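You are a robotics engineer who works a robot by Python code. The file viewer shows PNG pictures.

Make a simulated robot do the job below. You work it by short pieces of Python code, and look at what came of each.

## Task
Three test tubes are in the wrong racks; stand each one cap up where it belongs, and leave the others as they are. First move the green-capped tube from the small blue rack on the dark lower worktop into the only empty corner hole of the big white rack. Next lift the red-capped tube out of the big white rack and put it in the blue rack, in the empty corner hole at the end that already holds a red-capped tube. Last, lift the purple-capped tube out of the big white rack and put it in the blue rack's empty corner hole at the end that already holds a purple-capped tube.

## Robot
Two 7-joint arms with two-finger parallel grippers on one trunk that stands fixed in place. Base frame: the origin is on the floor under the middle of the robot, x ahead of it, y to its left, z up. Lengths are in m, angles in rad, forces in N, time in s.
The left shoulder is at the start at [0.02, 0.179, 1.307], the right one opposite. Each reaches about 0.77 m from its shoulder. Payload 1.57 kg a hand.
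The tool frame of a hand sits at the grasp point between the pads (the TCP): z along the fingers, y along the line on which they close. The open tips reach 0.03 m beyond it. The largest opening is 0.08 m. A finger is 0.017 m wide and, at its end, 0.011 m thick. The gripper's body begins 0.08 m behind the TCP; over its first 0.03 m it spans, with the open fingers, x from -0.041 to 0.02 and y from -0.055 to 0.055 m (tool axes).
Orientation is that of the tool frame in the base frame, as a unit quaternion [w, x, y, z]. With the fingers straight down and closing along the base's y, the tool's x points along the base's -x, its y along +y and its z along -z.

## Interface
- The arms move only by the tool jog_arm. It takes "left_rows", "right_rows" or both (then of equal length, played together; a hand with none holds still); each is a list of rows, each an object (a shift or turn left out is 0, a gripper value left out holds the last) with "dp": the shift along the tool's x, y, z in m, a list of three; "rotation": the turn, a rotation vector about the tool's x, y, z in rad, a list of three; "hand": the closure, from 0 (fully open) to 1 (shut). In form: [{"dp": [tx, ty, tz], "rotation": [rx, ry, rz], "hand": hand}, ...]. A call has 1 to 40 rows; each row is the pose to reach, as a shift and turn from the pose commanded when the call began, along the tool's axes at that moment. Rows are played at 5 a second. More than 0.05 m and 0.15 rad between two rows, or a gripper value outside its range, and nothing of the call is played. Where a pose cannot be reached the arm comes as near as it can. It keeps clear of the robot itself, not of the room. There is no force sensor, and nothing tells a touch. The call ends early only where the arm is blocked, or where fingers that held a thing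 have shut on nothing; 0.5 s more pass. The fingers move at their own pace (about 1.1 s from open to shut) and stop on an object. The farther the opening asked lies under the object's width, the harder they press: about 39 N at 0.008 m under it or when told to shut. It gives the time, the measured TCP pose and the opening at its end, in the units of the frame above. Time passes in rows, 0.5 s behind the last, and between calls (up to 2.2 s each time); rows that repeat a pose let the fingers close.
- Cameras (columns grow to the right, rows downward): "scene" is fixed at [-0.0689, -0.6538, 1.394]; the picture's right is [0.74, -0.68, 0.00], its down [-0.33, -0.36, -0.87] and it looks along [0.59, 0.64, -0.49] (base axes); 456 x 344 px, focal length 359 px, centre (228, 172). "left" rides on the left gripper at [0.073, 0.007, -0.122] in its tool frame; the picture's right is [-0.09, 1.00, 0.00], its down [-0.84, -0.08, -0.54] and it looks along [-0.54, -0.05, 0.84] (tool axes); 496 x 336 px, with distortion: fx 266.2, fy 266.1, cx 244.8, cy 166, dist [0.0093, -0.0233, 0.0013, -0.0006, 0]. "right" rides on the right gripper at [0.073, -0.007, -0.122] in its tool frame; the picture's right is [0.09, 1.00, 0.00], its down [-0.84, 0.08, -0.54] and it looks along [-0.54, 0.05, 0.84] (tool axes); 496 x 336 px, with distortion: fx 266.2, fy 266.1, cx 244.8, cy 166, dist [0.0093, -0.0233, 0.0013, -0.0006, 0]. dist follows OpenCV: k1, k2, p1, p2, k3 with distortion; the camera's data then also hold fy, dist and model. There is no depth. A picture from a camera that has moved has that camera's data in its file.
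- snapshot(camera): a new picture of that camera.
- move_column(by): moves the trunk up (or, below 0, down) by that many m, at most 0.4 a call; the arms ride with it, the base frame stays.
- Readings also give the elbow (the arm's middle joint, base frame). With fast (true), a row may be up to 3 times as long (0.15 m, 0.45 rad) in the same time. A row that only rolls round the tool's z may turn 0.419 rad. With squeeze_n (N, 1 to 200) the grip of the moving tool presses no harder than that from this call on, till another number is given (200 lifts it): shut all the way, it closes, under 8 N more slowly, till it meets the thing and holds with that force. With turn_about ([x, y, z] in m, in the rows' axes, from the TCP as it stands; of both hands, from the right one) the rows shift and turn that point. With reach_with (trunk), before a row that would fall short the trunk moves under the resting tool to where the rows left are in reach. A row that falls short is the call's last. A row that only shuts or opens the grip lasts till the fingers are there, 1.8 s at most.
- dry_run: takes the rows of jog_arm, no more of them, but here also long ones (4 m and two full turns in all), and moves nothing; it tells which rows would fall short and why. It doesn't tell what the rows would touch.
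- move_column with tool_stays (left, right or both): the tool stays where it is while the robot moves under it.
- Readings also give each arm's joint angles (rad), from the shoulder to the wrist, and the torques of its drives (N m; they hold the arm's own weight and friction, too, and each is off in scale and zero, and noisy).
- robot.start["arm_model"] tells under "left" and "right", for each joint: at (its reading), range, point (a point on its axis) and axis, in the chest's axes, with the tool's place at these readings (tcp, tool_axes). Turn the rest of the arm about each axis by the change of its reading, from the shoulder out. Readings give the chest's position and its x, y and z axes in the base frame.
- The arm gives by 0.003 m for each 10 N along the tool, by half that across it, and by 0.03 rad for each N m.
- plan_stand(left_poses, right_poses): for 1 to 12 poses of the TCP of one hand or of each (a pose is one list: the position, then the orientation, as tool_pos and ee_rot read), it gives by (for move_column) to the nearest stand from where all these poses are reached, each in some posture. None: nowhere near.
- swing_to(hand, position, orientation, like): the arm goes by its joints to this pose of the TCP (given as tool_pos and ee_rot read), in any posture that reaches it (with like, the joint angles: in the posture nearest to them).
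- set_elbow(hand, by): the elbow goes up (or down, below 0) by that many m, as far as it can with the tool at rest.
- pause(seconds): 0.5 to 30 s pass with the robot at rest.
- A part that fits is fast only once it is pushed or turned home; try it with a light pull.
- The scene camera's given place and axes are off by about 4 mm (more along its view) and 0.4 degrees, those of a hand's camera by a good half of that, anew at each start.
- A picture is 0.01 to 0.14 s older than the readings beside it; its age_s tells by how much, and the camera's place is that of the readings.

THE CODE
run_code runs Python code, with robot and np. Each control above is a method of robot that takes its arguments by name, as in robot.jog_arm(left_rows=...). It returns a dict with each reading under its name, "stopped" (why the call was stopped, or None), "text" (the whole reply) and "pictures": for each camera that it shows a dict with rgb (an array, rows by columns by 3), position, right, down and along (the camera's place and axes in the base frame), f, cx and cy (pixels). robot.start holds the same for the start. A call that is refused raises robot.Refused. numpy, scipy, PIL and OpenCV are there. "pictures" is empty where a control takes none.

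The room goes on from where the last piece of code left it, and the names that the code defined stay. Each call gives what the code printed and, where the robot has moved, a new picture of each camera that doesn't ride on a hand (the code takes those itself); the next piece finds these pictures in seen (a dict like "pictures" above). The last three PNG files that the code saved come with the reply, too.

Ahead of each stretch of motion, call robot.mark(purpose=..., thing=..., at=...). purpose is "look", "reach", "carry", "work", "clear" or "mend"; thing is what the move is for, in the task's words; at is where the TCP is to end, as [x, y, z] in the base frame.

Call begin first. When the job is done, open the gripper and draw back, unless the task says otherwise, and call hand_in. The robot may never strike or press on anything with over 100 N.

Request:
begin()

```text
The code runs in /workdir/runs/start0.
time: 0.0
left_tool_pos: [0.4002, -0.0165, 1.1842]
left_ee_rot: [-0.001, 0.0, 1.0, 0.0]
left_gripper_width: 0.0799
left_joint angles: [1.677, 0.274, -1.414, 1.569, -1.468, 1.756, -1.829]
left_joint torques: [13.82, 1.27, 4.84, -0.67, 0.09, -0.01, 0.05]
left_elbow: [0.3041, 0.2306, 1.343]
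right_tool_pos: [0.3239, -0.3297, 1.2464]
right_ee_rot: [0.0, 0.001, 1.0, 0.0]
right_gripper_width: 0.0799
right_joint angles: [-0.136, 2.143, 0.267, 1.908, 2.14, -1.478, 0.428]
right_joint torques: [9.22, 6.32, 4.59, -2.21, 0.01, -0.1, -0.12]
right_elbow: [0.0683, -0.4204, 1.4658]
trunk travel left (down, up): [-0.36, 0.21]
chest position: [0.0005, -0.0007, 1.3063]
chest axes: [[1.0, 0.0, 0.0], [0.0, 1.0, 0.0], [0.0, 0.0, 1.0]]
at 0 s; pictures: scene
```

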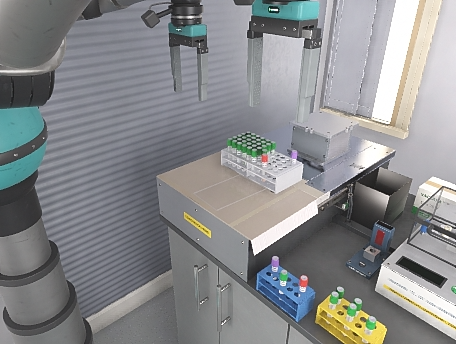

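```python
from PIL import Image
import cv2
print(robot.start.keys())
print(robot.start['arm_model'])
P={}
for c in ['scene','left','right']:
    r=robot.snapshot(camera=c)
    P[c]=r['pictures'][c]
    print(c,{k:v for k,v in P[c].items() if k!='rgb'})
    im=Image.fromarray(P[c]['rgb']); im.resize((im.width*3,im.height*3),Image.LANCZOS).save(c+'0.png')
print(r['text'])
```

```text
dict_keys(['stopped', 'text', 'time', 'left_tool_pos', 'left_ee_rot', 'left_gripper_width', 'left_joint angles', 'left_joint torques', 'left_elbow', 'right_tool_pos', 'right_ee_rot', 'right_gripper_width', 'right_joint angles', 'right_joint torques', 'right_elbow', 'trunk travel left (down, up)', 'chest position', 'chest axes', 'pictures', 'arm_model'])
{'left': {'at': [1.67779, 0.27402, -1.41302, 1.56905, -1.46695, 1.7558, -1.82876], 'range': [[-1.15192, 2.96706], [-0.40143, 2.56563], [-2.56563, 2.56563], [0.03491, 2.51327], [-2.86234, 2.86234], [-2.00713, 2.00713], [-3.00197, 3.00197]], 'point': [[0.02, 0.1132, 0.0], [0.02, 0.1792, 0.0], [0.1036, 0.2029, 0.009], [0.3058, 0.2311, 0.0351], [0.3544, 0.1571, 0.054], [0.4002, -0.0166, 0.0878], [0.4003, -0.0166, 0.0328]], 'axis': [[0.0, -1.0, 0.0], [-0.1067, 0.0, 0.9943], [-0.9572, -0.2707, -0.1027], [0.1477, -0.1513, -0.9774], [-0.2506, 0.9502, -0.185], [0.9669, 0.2551, 0.0006], [-0.0009, 0.0009, 1.0]], 'slides': [False, False, False, False, False, False, False], 'tcp': [0.4004, -0.0168, -0.1222], 'tool_axes': [[-1.0, -0.0001, -0.0009], [-0.0001, 1.0, -0.0009], [0.0009, -0.0009, -1.0]]}, 'right': {'at': [-0.13648, 2.14292, 0.26791, 1.90747, 2.13942, -1.4776, 0.42778], 'range': [[-1.15192, 2.96706], [-0.40143, 2.56563], [-2.56563, 2.56563], [0.03491, 2.51327], [-2.86234, 2.86234], [-2.00713, 2.00713], [-3.00197, 3.00197]], 'point': [[0.02, -0.1132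, 0.0], [0.02, -0.1792, 0.0], [0.0264, -0.2527, 0.0469], [0.0694, -0.42, 0.1587], [0.1585, -0.4056, 0.1659], [0.3241, -0.3301, 0.1489], [0.3241, -0.3301, 0.0939]], 'axis': [[0.0, -1.0, 0.0], [-0.9907, 0.0, 0.136], [0.0737, -0.8407, 0.5364], [-0.152, 0.5222, 0.8392], [0.906, 0.413, -0.0929], [0.4147, -0.9099, -0.0005], [-0.0001, 0.0005, -1.0]], 'slides': [False, False, False, False, False, False, False], 'tcp': [0.3241, -0.33, -0.0611], 'tool_axes': [[-1.0, 0.0001, 0.0001], [0.0001, 1.0, 0.0005], [-0.0001, 0.0005, -1.0]]}}
scene {'position': array([-0.0689, -0.6538,  1.394 ]), 'right': array([ 0.7374, -0.6755,  0.    ]), 'down': array([-0.3277, -0.3577, -0.8744]), 'along': array([ 0.5907,  0.6448, -0.4851]), 'f': 359.1, 'cx': 228.0, 'cy': 172.0, 'age_s': 0.072}
left {'position': array([ 0.3279, -0.0094,  1.3059]), 'right': array([ 0.0912,  0.9959, -0.0016]), 'down': array([ 0.8361, -0.0756,  0.5433]), 'along': array([ 0.5409, -0.0508, -0.8395]), 'f': 266.2, 'cx': 244.8, 'cy': 166.0, 'fy': 266.1, 'dist': array([ 0.0093, -0.0233,  0.0013, -0.0006,  0.    ]), 'model': 'radial', 'age_s': 0.094}
right {'position': array([ 0.2521, -0.3376,  1.367 ]), 'right': array([-9.03e-02,  9.96e-01,  2.00e-04]), 'down': array([0.8367, 0.0757, 0.5423]), 'along': array([ 0.5401,  0.0492, -0.8402]), 'f': 266.2, 'cx': 244.8, 'cy': 166.0, 'fy': 266.1, 'dist': array([ 0.0093, -0.0233,  0.0013, -0.0006,  0.    ]), 'model': 'radial', 'age_s': 0.066}
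taken
at 0 s; pictures: scene0.png, left0.png, right0.png
```

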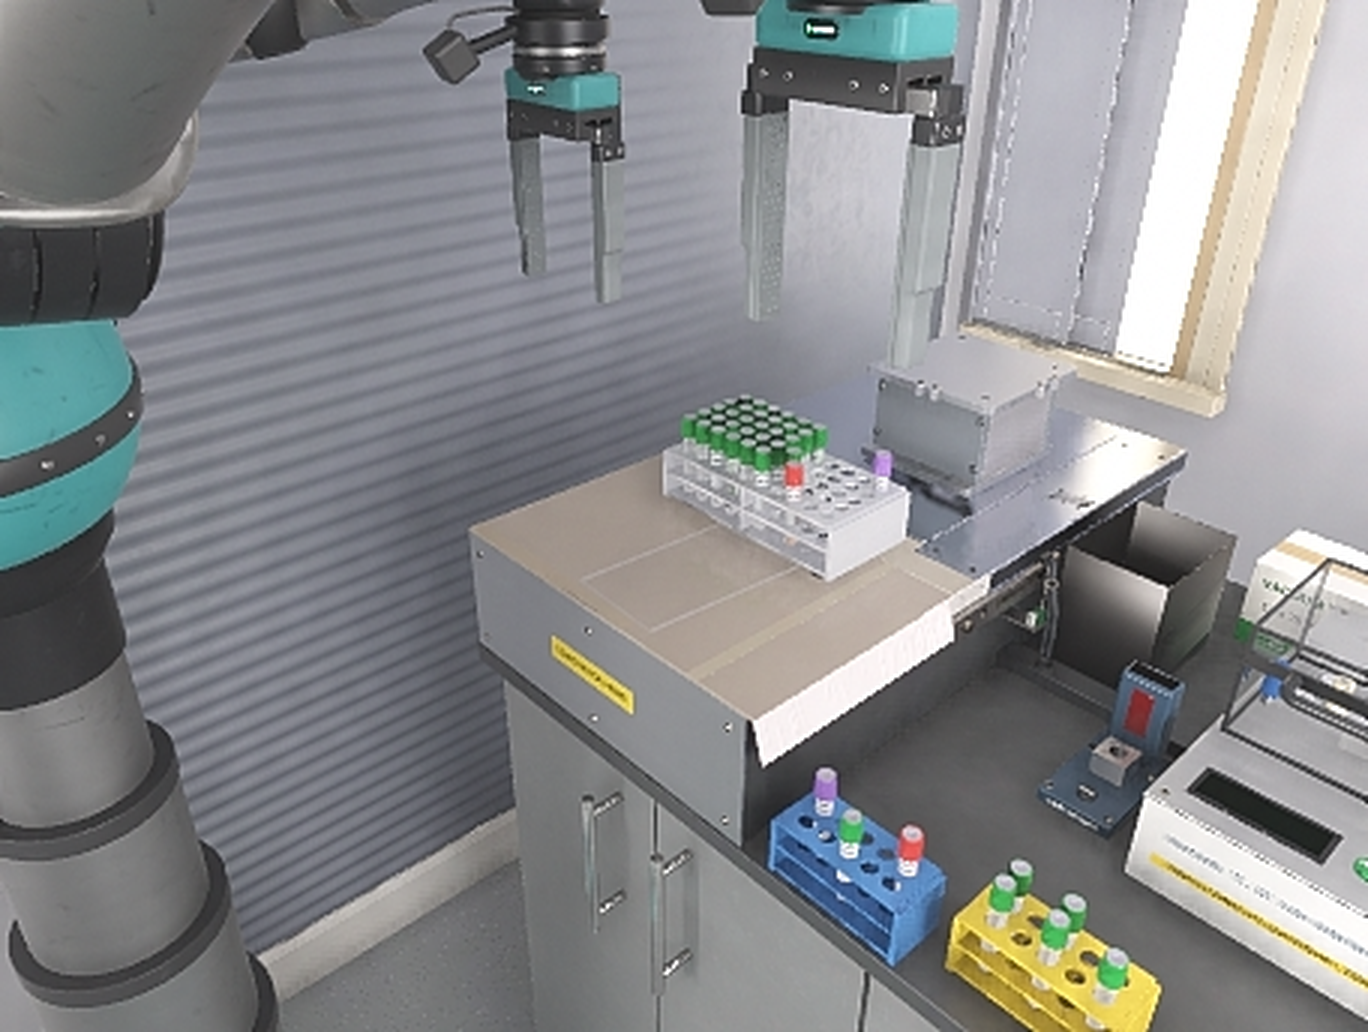

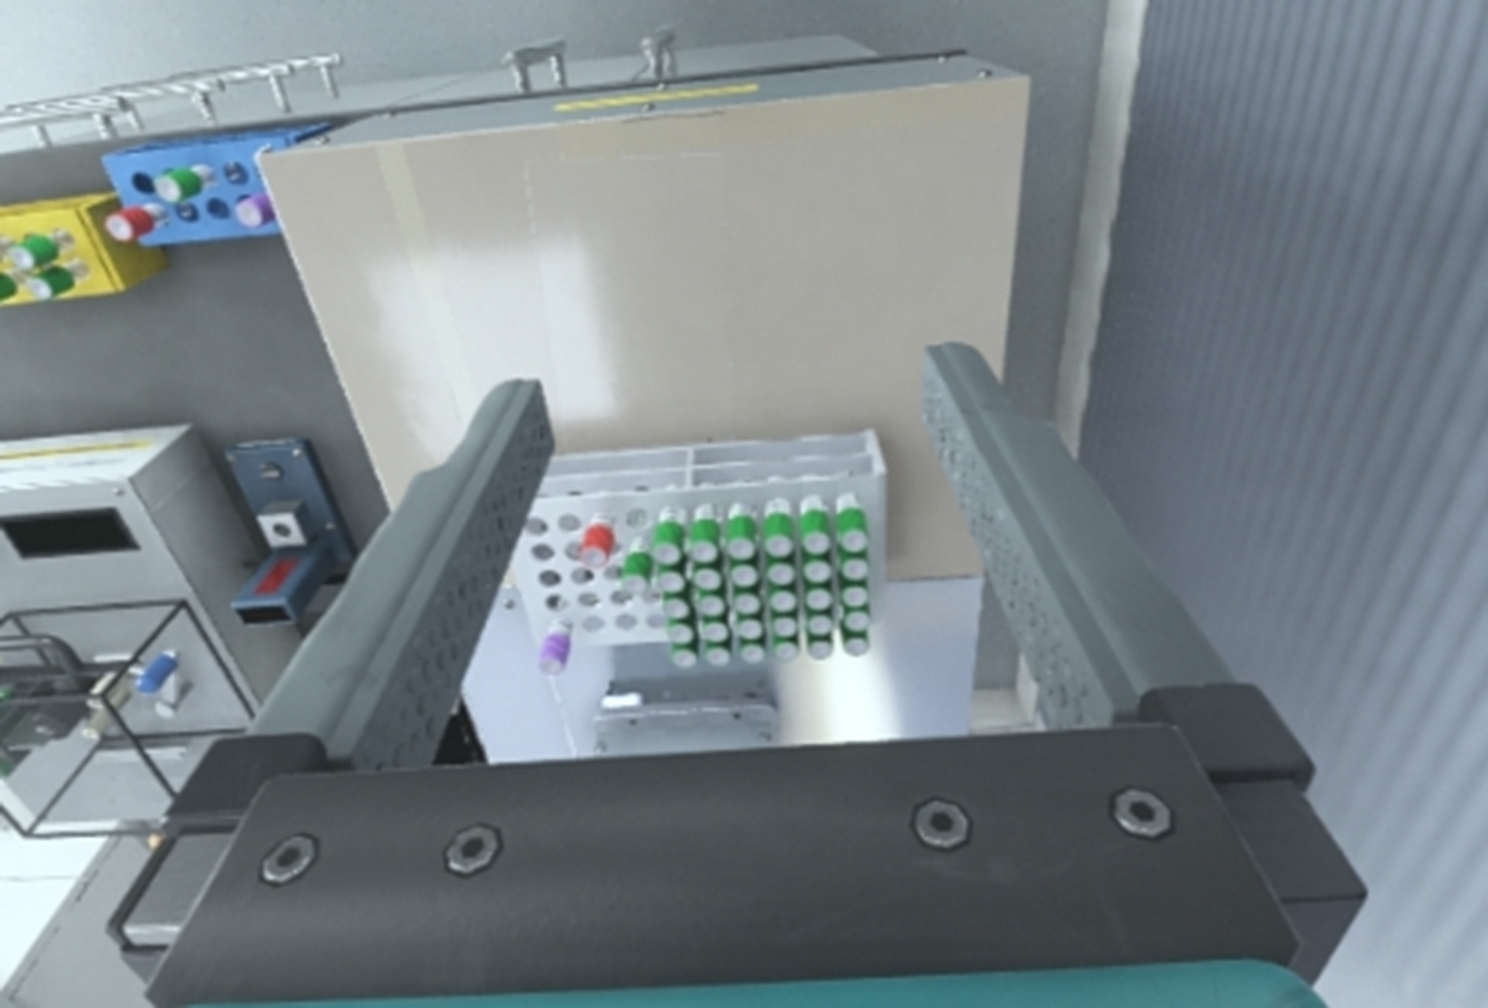

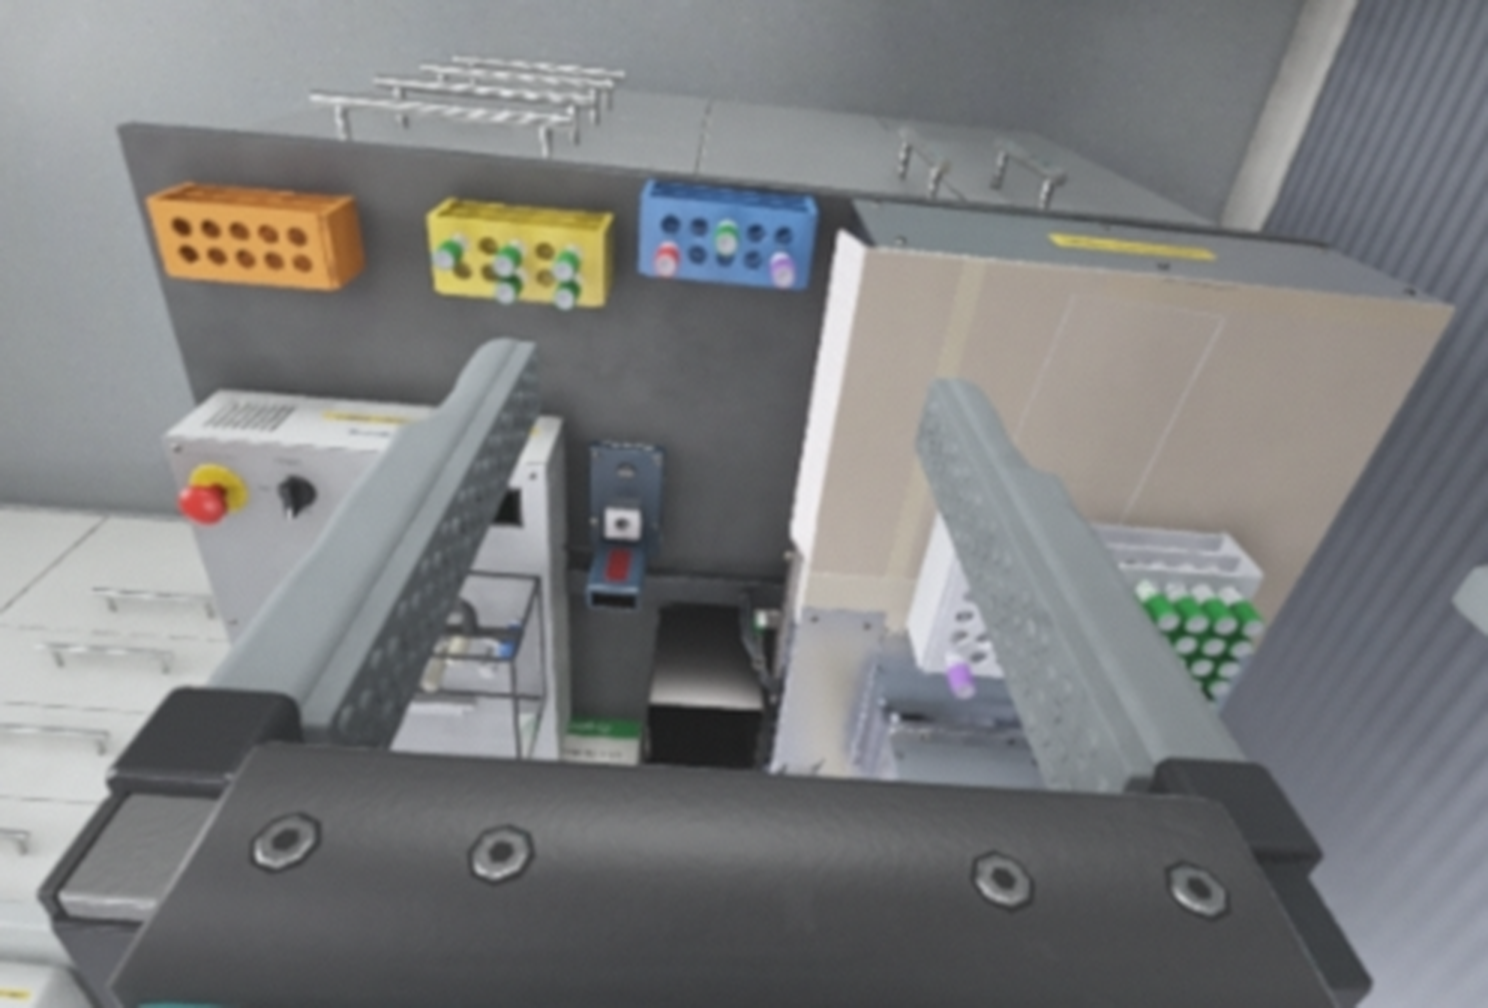

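```python
from PIL import ImageDraw
from scipy.spatial.transform import Rotation as Rot
from scipy.optimize import least_squares
def crop(p,box,s,name,marks=None,grid=10):
    rgb=p['rgb'] if isinstance(p,dict) else p
    x0,y0,x1,y1=box
    im=Image.fromarray(rgb[y0:y1,x0:x1]).resize(((x1-x0)*s,(y1-y0)*s),Image.BICUBIC)
    d=ImageDraw.Draw(im)
    # pixel-centre coords: pixel i centre is at (i-x0+.5)*s
    if grid:
        for x in range((x0//grid+1)*grid,x1,grid):
            X=(x-x0+.5)*s; d.line([X,0,X,8],fill=(255,255,0)); d.text((X+2,8),str(x),fill=(255,0,0))
        for y in range((y0//grid+1)*grid,y1,grid):
            Y=(y-y0+.5)*s; d.line([0,Y,8,Y],fill=(255,255,0)); d.text((10,Y-5),str(y),fill=(255,0,0))
    if marks is not None:
        for m in marks:
            X=(m[0]-x0+.5)*s;Y=(m[1]-y0+.5)*s
            d.line([X-4,Y,X+4,Y],fill=(255,0,255)); d.line([X,Y-4,X,Y+4],fill=(255,0,255))
    im.save(name)
def ray(p,u,v):
    if 'dist' in p:
        K=np.array([[p['f'],0,p['cx']],[0,p['fy'],p['cy']],[0,0,1]])
        xy=cv2.undistortPoints(np.array([[[u,v]]],float),K,np.array(p['dist'])).ravel()
    else: xy=[(u-p['cx'])/p['f'],(v-p['cy'])/p['f']]
    d=p['along']+xy[0]*p['right']+xy[1]*p['down']
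    return np.array(p['position']),d/np.linalg.norm(d)
def proj(p,X):
    X=np.atleast_2d(X)-p['position']
    C=np.stack([X@p['right'],X@p['down'],X@p['along']],1)
    if 'dist' in p:
        K=np.array([[p['f'],0,p['cx']],[0,p['fy'],p['cy']],[0,0,1]])
        return cv2.projectPoints(C,np.zeros(3),np.zeros(3),K,np.array(p['dist']))[0].reshape(-1,2)
    return np.stack([p['cx']+p['f']*C[:,0]/C[:,2],p['cy']+p['f']*C[:,1]/C[:,2]],1)
def tri(obs):
    A=np.zeros((3,3));b=np.zeros(3)
    for p,u,v in obs:
        o,d=ray(p,u,v);M=np.eye(3)-np.outer(d,d);A+=M;b+=M@o
    X=np.linalg.solve(A,b)
    return X,[np.round(proj(p,X)[0]-[u,v],1) for p,u,v in obs]
def onz(p,u,v,z):
    o,d=ray(p,u,v);return o+d*(z-o[2])/d[2]
crop(P['scene'],(210,120,320,200),12,'a.png')
crop(P['scene'],(245,245,345,330),12,'b.png')
crop(P['left'],(160,135,305,235),10,'c.png')
```

```text
at 0 s; pictures: a.png, b.png, c.png
```

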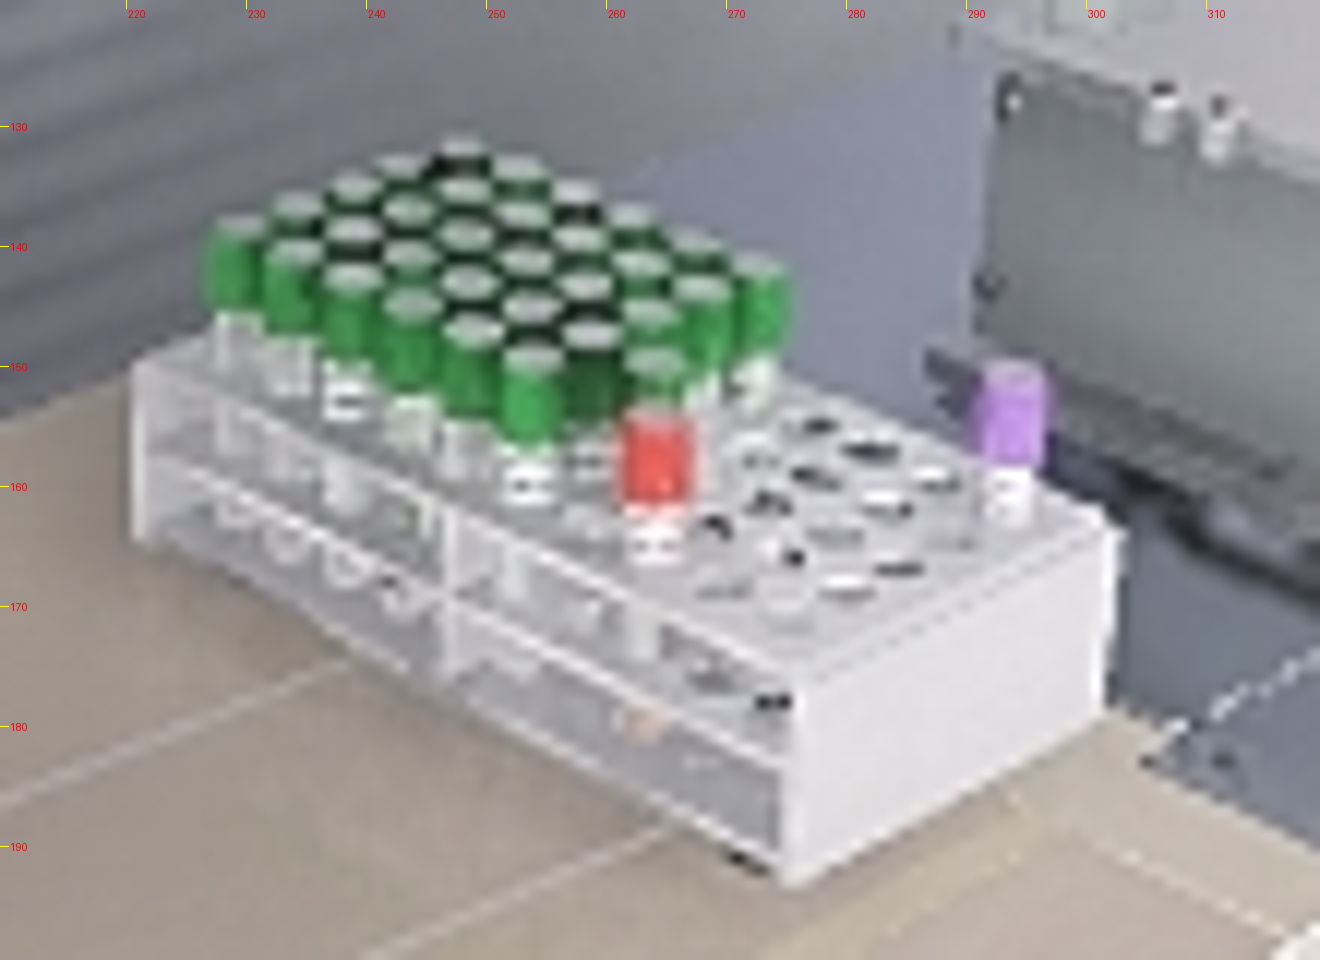

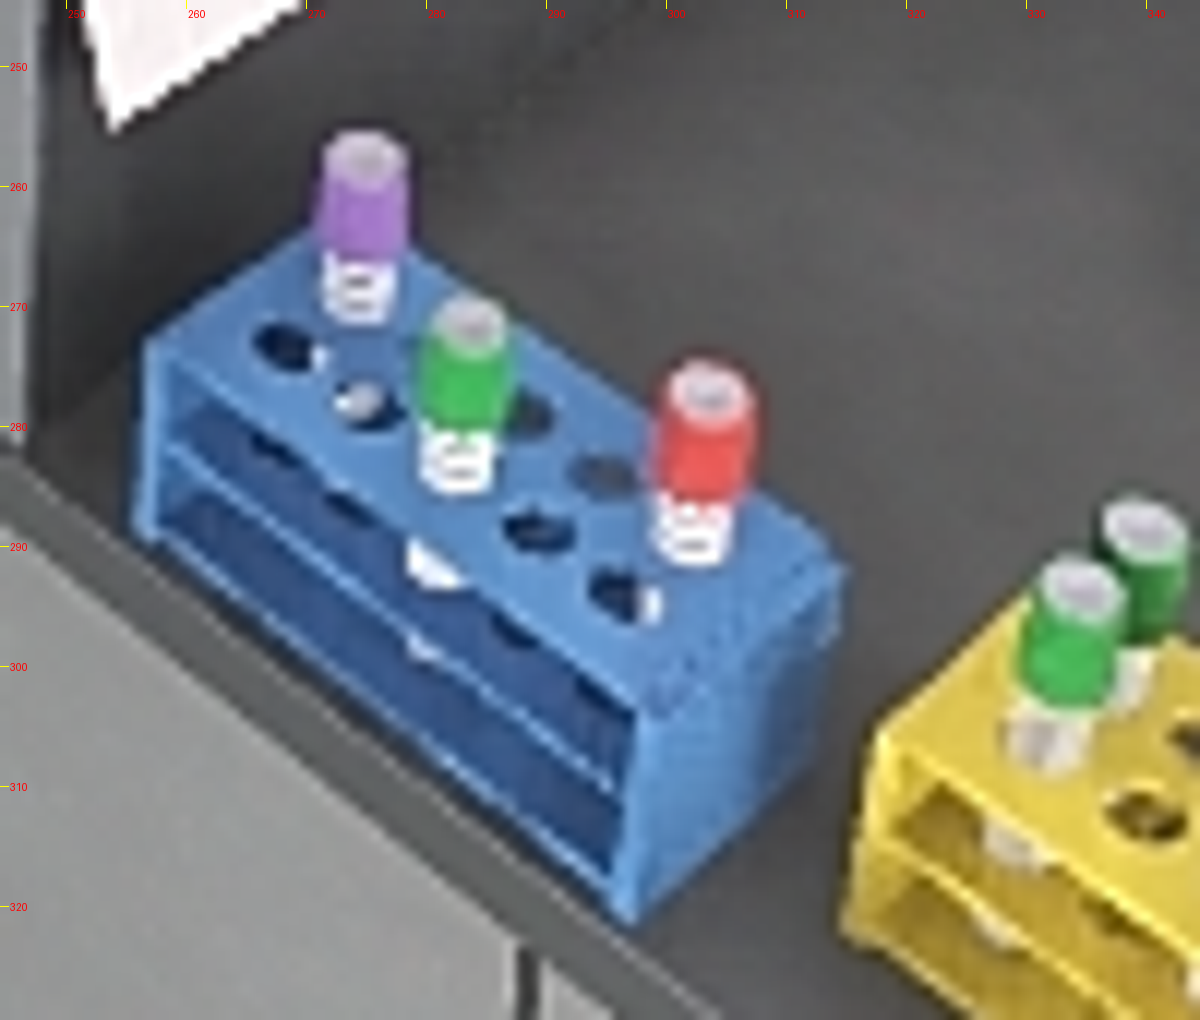

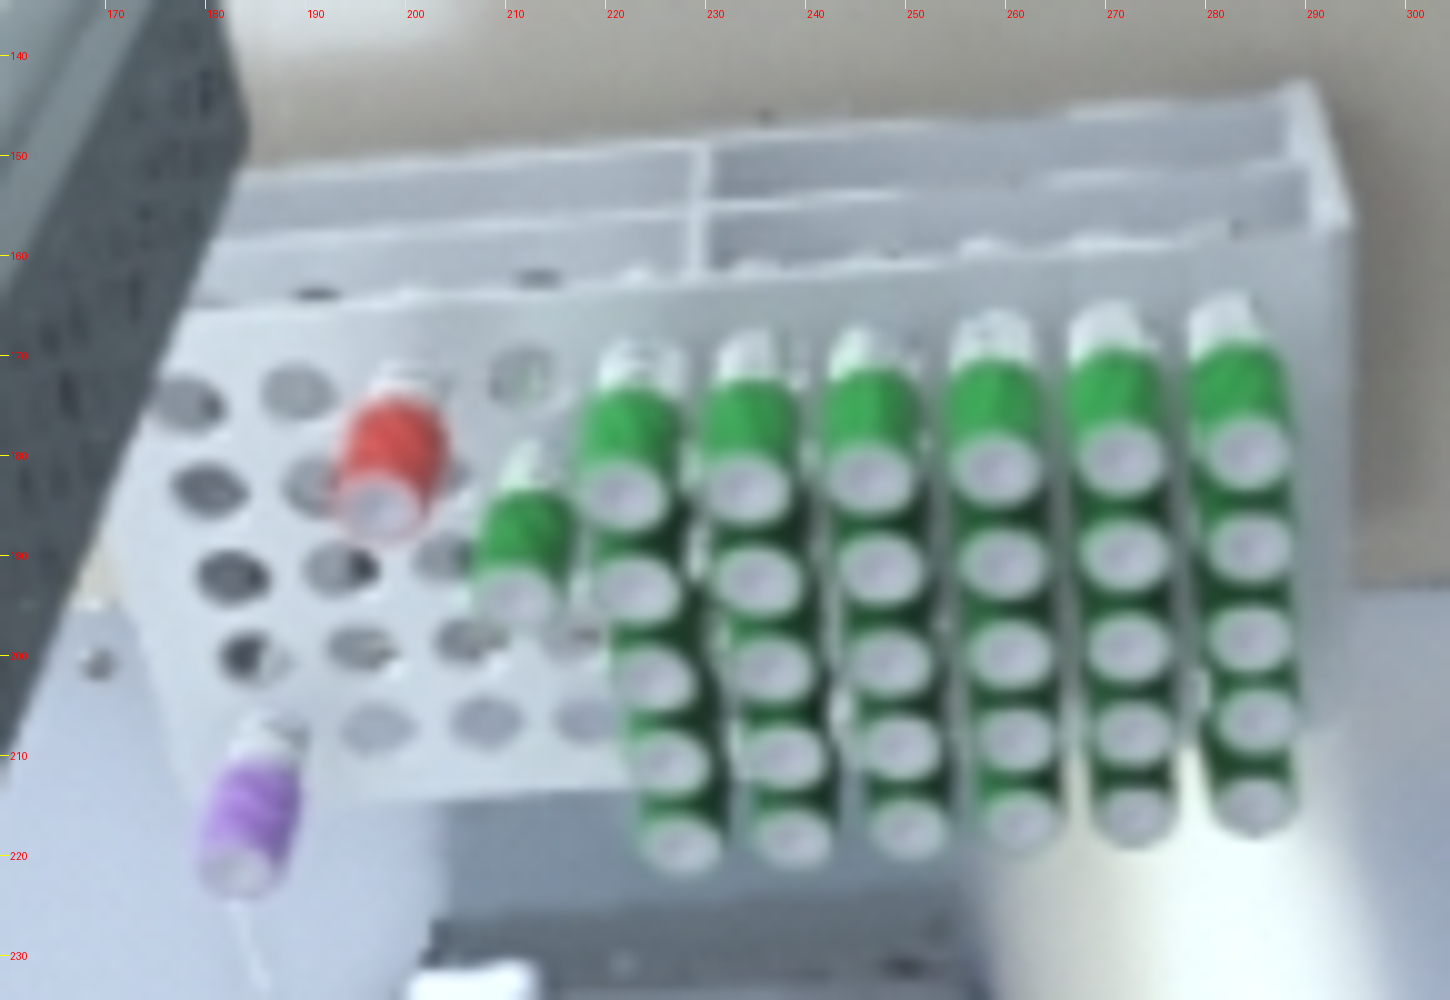

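```python
crop(P['right'],(205,50,305,110),14,'a.png')
crop(P['left'],(25,30,125,95),14,'b.png')
crop(P['right'],(295,165,430,245),10,'c.png')
```

```text
at 0 s; pictures: a.png, b.png, c.png
```

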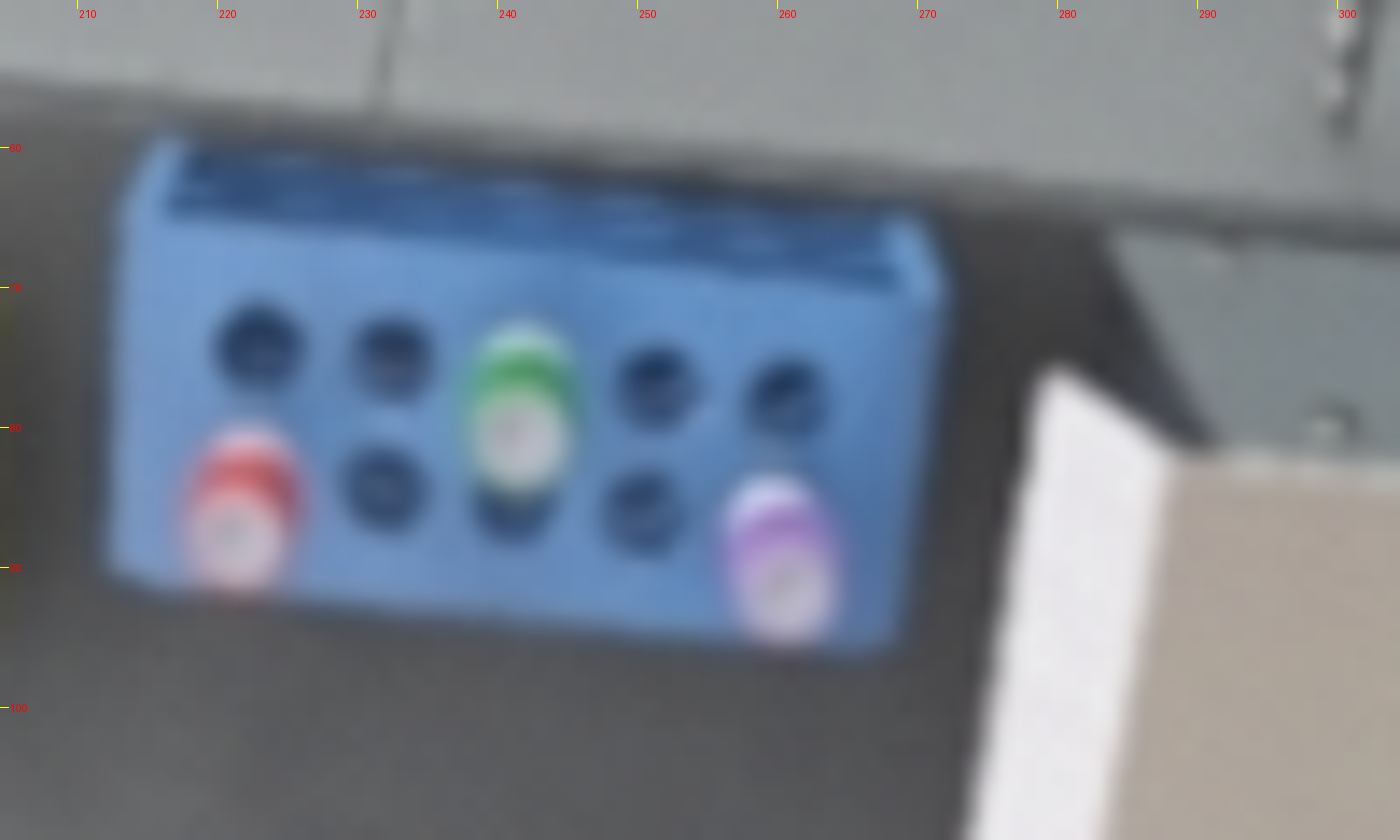

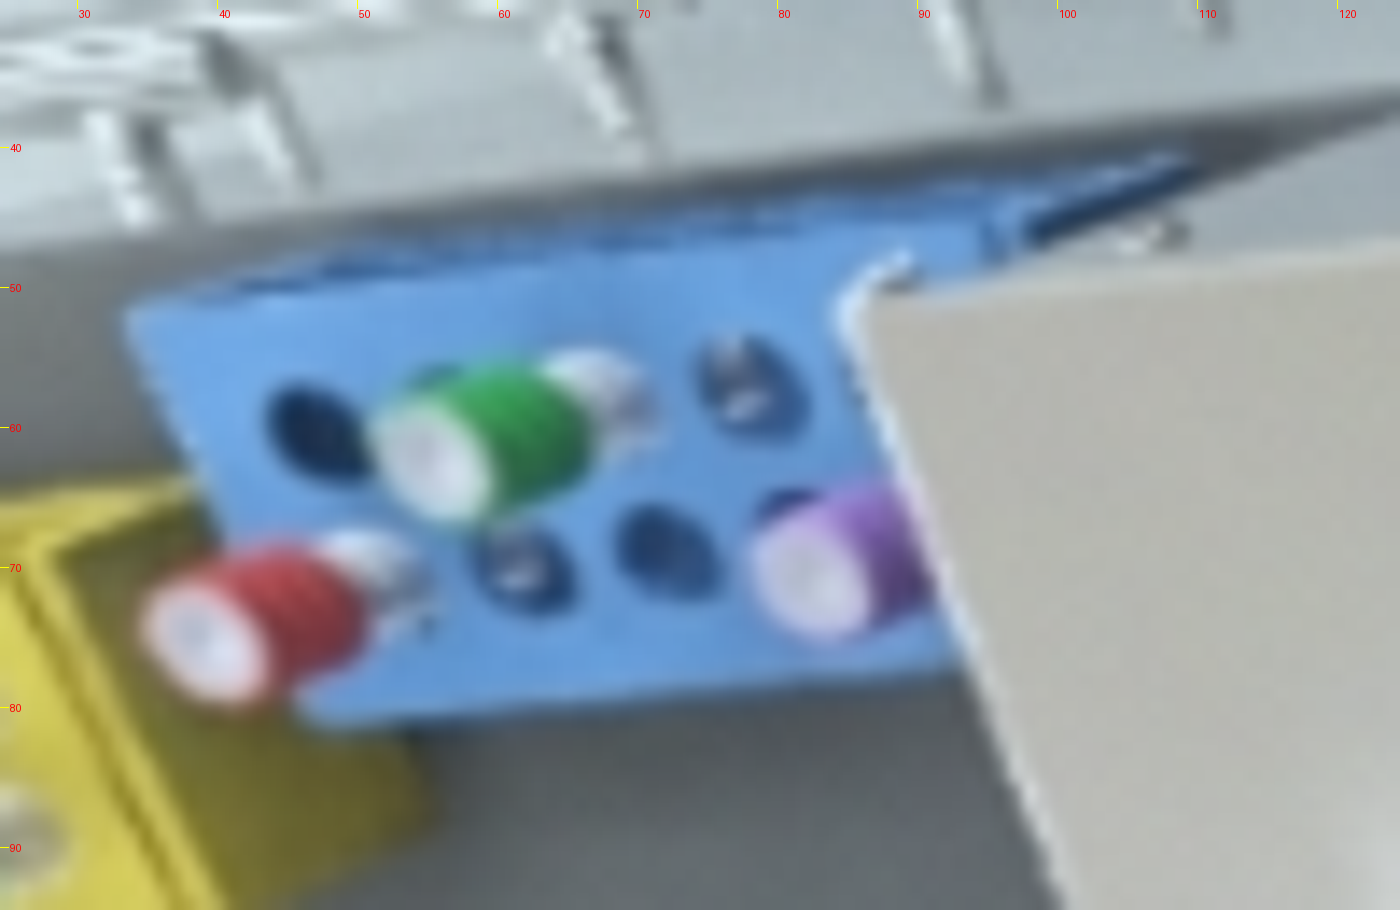

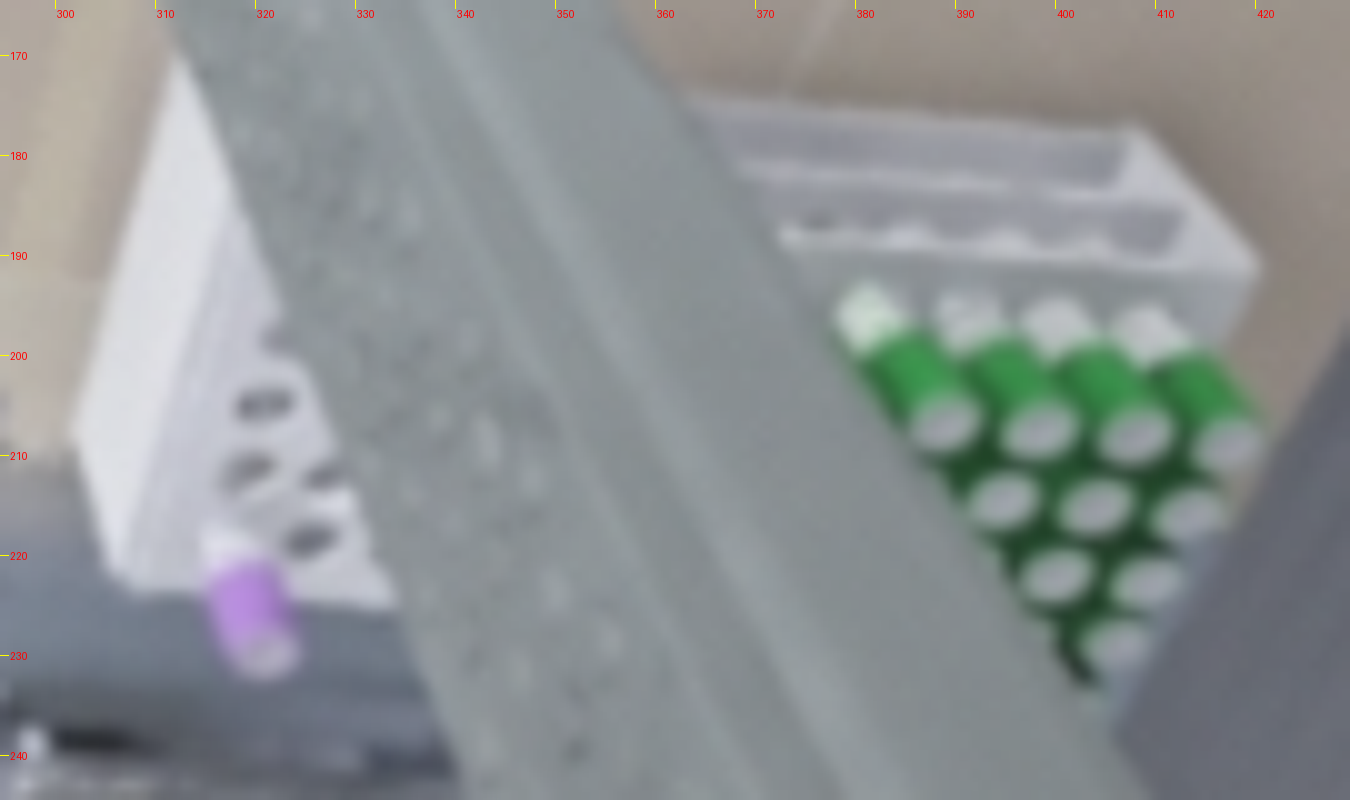

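```python
def px(o,s): return lambda X,Y:(o[0]+X/s-.5,o[1]+Y/s-.5)
sA=px((210,120),12); sB=px((245,245),12); lW=px((160,135),10); rB=px((205,50),14); lB=px((25,30),14); rW=px((295,165),10)
S,L,R=P['scene'],P['left'],P['right']
f3=px((0,0),3)
pts={
'b_green':[(S,*sB(471,324)),(R,*rB(520,438)),(L,*lB(433,461))],
'b_red':[(S,*sB(709,391)),(R,*rB(236,542)),(L,*lB(204,641))],
'b_purple':[(S,*sB(366,160)),(R,*rB(787,593)),(L,*lB(811,579))],
'b_h_red':[(S,*sB(624,596)),(R,*rB(260,347)),(L,*lB(320,434))],
'b_h_2':[(S,*sB(538,531)),(R,*rB(393,360))],
'b_h_4':[(S,*sB(367,406)),(R,*rB(658,388)),(L,*lB(751,388))],
'b_h_purple':[(S,*sB(290,347)),(R,*rB(787,401))],
'b_h_f2':[(S,*sB(606,476)),(R,*rB(385,489)),(L,*lB(523,567))],
'b_h_f3':[(S,*sB(520,414)),(R,*rB(514,503)),(L,*lB(668,553))],
'w_red':[(S,*sA(657,416)),(L,*lW(380,509))],
'w_purple':[(S,*sA(1015,371)),(L,*lW(242,872)),(R,*rW(267,655))],
'w_g00':[(S,*sA(240,226)),(L,*lW(1247,453)),(R,*rW(1228,445))],
'w_g01':[(S,*sA(297,251)),(L,*lW(1121,461)),(R,*rW(1135,438))],
'w_g02':[(S,*sA(354,277)),(L,*lW(996,470)),(R,*rW(1039,432))],
'w_g03':[(S,*sA(413,303)),(L,*lW(871,479)),(R,*rW(945,424))],
'w_g05':[(S,*sA(533,358)),(L,*lW(623,496))],
'w_g40':[(S,*sA(463,147)),(L,*lW(1254,806))],
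'w_g45':[(S,*sA(759,263)),(L,*lW(680,845))],
'w_h29':[(S,*sA(893,567)),(L,*lW(233,577)),(R,*rW(264,404))],
'w_h09':[(S,*sA(785,620)),(L,*lW(189,405))],
'w_base_nl':[(S,*sA(135,543)),(L,*lW(1308,82)),(R,*rW(1138,124))],
'w_top_nl':[(S,*sA(133,365)),(L,*lW(1350,218)),(R,*rW(1260,265))],
'unit_nl':[(S,*f3(471,527)),(L,*f3(1028,77)),(R,*f3(1453,308))],
'unit_nr':[(S,*f3(751,717)),(L,*lB(865,300)),(R,*rB(1175,455))],
'paper':[(S,*sB(113,133)),(R,*rB(1045,365))],
'b_base_nr':[(S,*sB(630,925)),(R,*rB(160,135))],
'b_base_nl':[(S,*sB(135,530)),(R,*rB(918,212)),(L,*lB(1190,155))],
}
T={}
for k,o in pts.items():
    X,res=tri(o);T[k]=X;print(k,X.round(4),[list(r) for r in res])
```

```text
b_green [ 0.3909 -0.3275  0.8509] [[np.float64(1.4), np.float64(0.5)], [np.float64(1.8), np.float64(0.1)], [np.float64(-1.0), np.float64(-0.7)]]
b_red [ 0.4082 -0.3651  0.8512] [[np.float64(1.4), np.float64(0.5)], [np.float64(2.0), np.float64(-0.1)], [np.float64(-1.1), np.float64(-0.4)]]
b_purple [ 0.4085 -0.2884  0.8511] [[np.float64(1.4), np.float64(0.4)], [np.float64(1.8), np.float64(-0.1)], [np.float64(-0.9), np.float64(-0.6)]]
b_h_red [ 0.391  -0.3652  0.8152] [[np.float64(1.6), np.float64(0.4)], [np.float64(1.8), np.float64(0.1)], [np.float64(-1.0), np.float64(-0.8)]]
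b_h_2 [ 0.3878 -0.3476  0.821 ] [[np.float64(1.3), np.float64(-0.2)], [np.float64(1.0), np.float64(-0.9)]]
b_h_4 [ 0.3911 -0.3074  0.8164] [[np.float64(1.7), np.float64(0.4)], [np.float64(1.9), np.float64(0.0)], [np.float64(-0.9), np.float64(-0.9)]]
b_h_purple [ 0.3878 -0.2907  0.8223] [[np.float64(1.4), np.float64(-0.1)], [np.float64(1.2), np.float64(-1.0)]]
b_h_f2 [ 0.4095 -0.3462  0.816 ] [[np.float64(1.4), np.float64(0.4)], [np.float64(1.7), np.float64(0.1)], [np.float64(-0.9), np.float64(-0.6)]]
b_h_f3 [ 0.4097 -0.3269  0.8161] [[np.float64(1.4), np.float64(0.4)], [np.float64(1.8), np.float64(0.0)], [np.float64(-0.9), np.float64(-0.6)]]
w_red [ 0.5629 -0.1029  0.9847] [[np.float64(0.1), np.float64(-0.1)], [np.float64(0.1), np.float64(-0.1)]]
w_purple [ 0.6388 -0.1425  0.9825] [[np.float64(0.8), np.float64(0.7)], [np.float64(-0.8), np.float64(0.6)], [np.float64(2.0), np.float64(-0.1)]]
w_g00 [0.5644 0.0265 0.9849] [[np.float64(1.1), np.float64(0.6)], [np.float64(-0.5), np.float64(0.1)], [np.float64(2.6), np.float64(-0.1)]]
w_g01 [0.5646 0.0078 0.9846] [[np.float64(1.0), np.float64(0.6)], [np.float64(-0.5), np.float64(0.2)], [np.float64(2.4), np.float64(-0.1)]]
w_g02 [ 0.565  -0.0109  0.9842] [[np.float64(1.0), np.float64(0.6)], [np.float64(-0.5), np.float64(0.2)], [np.float64(2.4), np.float64(-0.1)]]
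w_g03 [ 0.565  -0.0297  0.984 ] [[np.float64(1.0), np.float64(0.6)], [np.float64(-0.5), np.float64(0.2)], [np.float64(2.2), np.float64(-0.1)]]
w_g05 [ 0.563  -0.0659  0.9856] [[np.float64(0.1), np.float64(-0.1)], [np.float64(0.1), np.float64(-0.2)]]
w_g40 [0.6345 0.0273 0.9864] [[np.float64(-0.1), np.float64(0.1)], [np.float64(-0.0), np.float64(0.2)]]
w_g45 [ 0.6358 -0.0668  0.9859] [[np.float64(-0.2), np.float64(0.2)], [np.float64(-0.1), np.float64(0.5)]]
w_h29 [ 0.6024 -0.143   0.9475] [[np.float64(1.2), np.float64(0.6)], [np.float64(-0.8), np.float64(0.0)], [np.float64(2.2), np.float64(-0.1)]]
w_h09 [ 0.5651 -0.1403  0.9491] [[np.float64(0.1), np.float64(-0.1)], [np.float64(0.1), np.float64(-0.2)]]
w_base_nl [0.5492 0.0479 0.8981] [[np.float64(1.1), np.float64(0.5)], [np.float64(-0.3), np.float64(-0.4)], [np.float64(2.1), np.float64(0.1)]]
w_top_nl [0.5487 0.0476 0.9465] [[np.float64(1.0), np.float64(0.6)], [np.float64(-0.4), np.float64(0.2)], [np.float64(2.4), np.float64(-0.2)]]
unit_nl [0.3737 0.118  0.8996] [[np.float64(1.4), np.float64(0.8)], [np.float64(-0.0), np.float64(-1.0)], [np.float64(2.9), np.float64(0.1)]]
unit_nr [ 0.3737 -0.2447  0.8959] [[np.float64(1.6), np.float64(1.0)], [np.float64(-1.6), np.float64(-0.8)], [np.float64(2.8), np.float64(0.3)]]
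paper [ 0.3698 -0.2611  0.8643] [[np.float64(1.3), np.float64(-0.1)], [np.float64(1.2), np.float64(-1.0)]]
b_base_nr [ 0.3709 -0.3863  0.7699] [[np.float64(1.2), np.float64(-0.2)], [np.float64(0.8), np.float64(-0.8)]]
b_base_nl [ 0.3748 -0.2677  0.7652] [[np.float64(1.5), np.float64(0.5)], [np.float64(1.7), np.float64(0.4)], [np.float64(-0.8), np.float64(-1.2)]]
at 0 s; pictures: none, as the robot has not moved
```

```python
R0=np.diag([-1.,1,-1])
def ori(tilt,head=0):
    return Rot.from_euler('z',head,degrees=True).as_matrix()@Rot.from_euler('y',-tilt,degrees=True).as_matrix()@R0
def q2R(q): return Rot.from_quat([q[1],q[2],q[3],q[0]]).as_matrix()
print(ori(20).round(3))
cmd={'p':np.array([0.3243,-0.3301,1.2458]),'R':R0.copy(),'h':0.0}
def row(p,Rm,h=None):
    r={'dp':[float(v) for v in cmd['R'].T@(np.array(p)-cmd['p'])],'rotation':[float(v) for v in Rot.from_matrix(cmd['R'].T@Rm).as_rotvec()]}
    if h is not None: r['hand']=float(h)
    return r
def tcp_for(captop,Rm,d=0.022):
    return np.array(captop)-[0,0,0.010]-d*Rm[:,2]
seq=[]
def pp(cap,Rm,up):
    p=tcp_for(cap,Rm);return [(p+[0,0,up],Rm),(p,Rm),(p+[0,0,up],Rm)]
seq+=pp([.391,-.3275,.852],ori(18),.2)
seq+=pp([.565,-.14,.985],ori(18),.07)
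seq+=pp([.563,-.103,.985],ori(15,38),.1)
seq+=pp([.391,-.365,.852],ori(15),.1)
seq+=pp([.638,-.1425,.985],ori(30),.1)
seq+=pp([.391,-.289,.852],ori(30),.15)
r=robot.dry_run(right_rows=[row(p,Rm) for p,Rm in seq]);print(r['text'])
for k in ['box1','box2']: pass
print(tri([(S,*f3(986,403)),(R,*f3(985,770))]))
crop(P['right'],(120,90,380,300),5,'a.png')
crop(P['scene'],(230,0,340,135),8,'b.png')
```

```text
[[-0.94   0.     0.342]
 [ 0.     1.     0.   ]
 [-0.342  0.    -0.94 ]]
right hand would fall short: row 2, 3, 4, 5, 6, 7, 8, 9, 10, 11, 13, 14, 15, 16, 17, 18 (row 2: joint 1 at its end (1 is at the shoulder); short by 0.056 m and 0.0 rad; another posture of the arm reaches the last pose; with reach_with the robot looks for a place from which the rows are in reach)
(array([ 0.72062661, -0.14631165,  1.00413158]), [array([-12.7,   1.9]), array([-13.4,   8.4])])
at 0 s; pictures: scene, a.png, b.png
```

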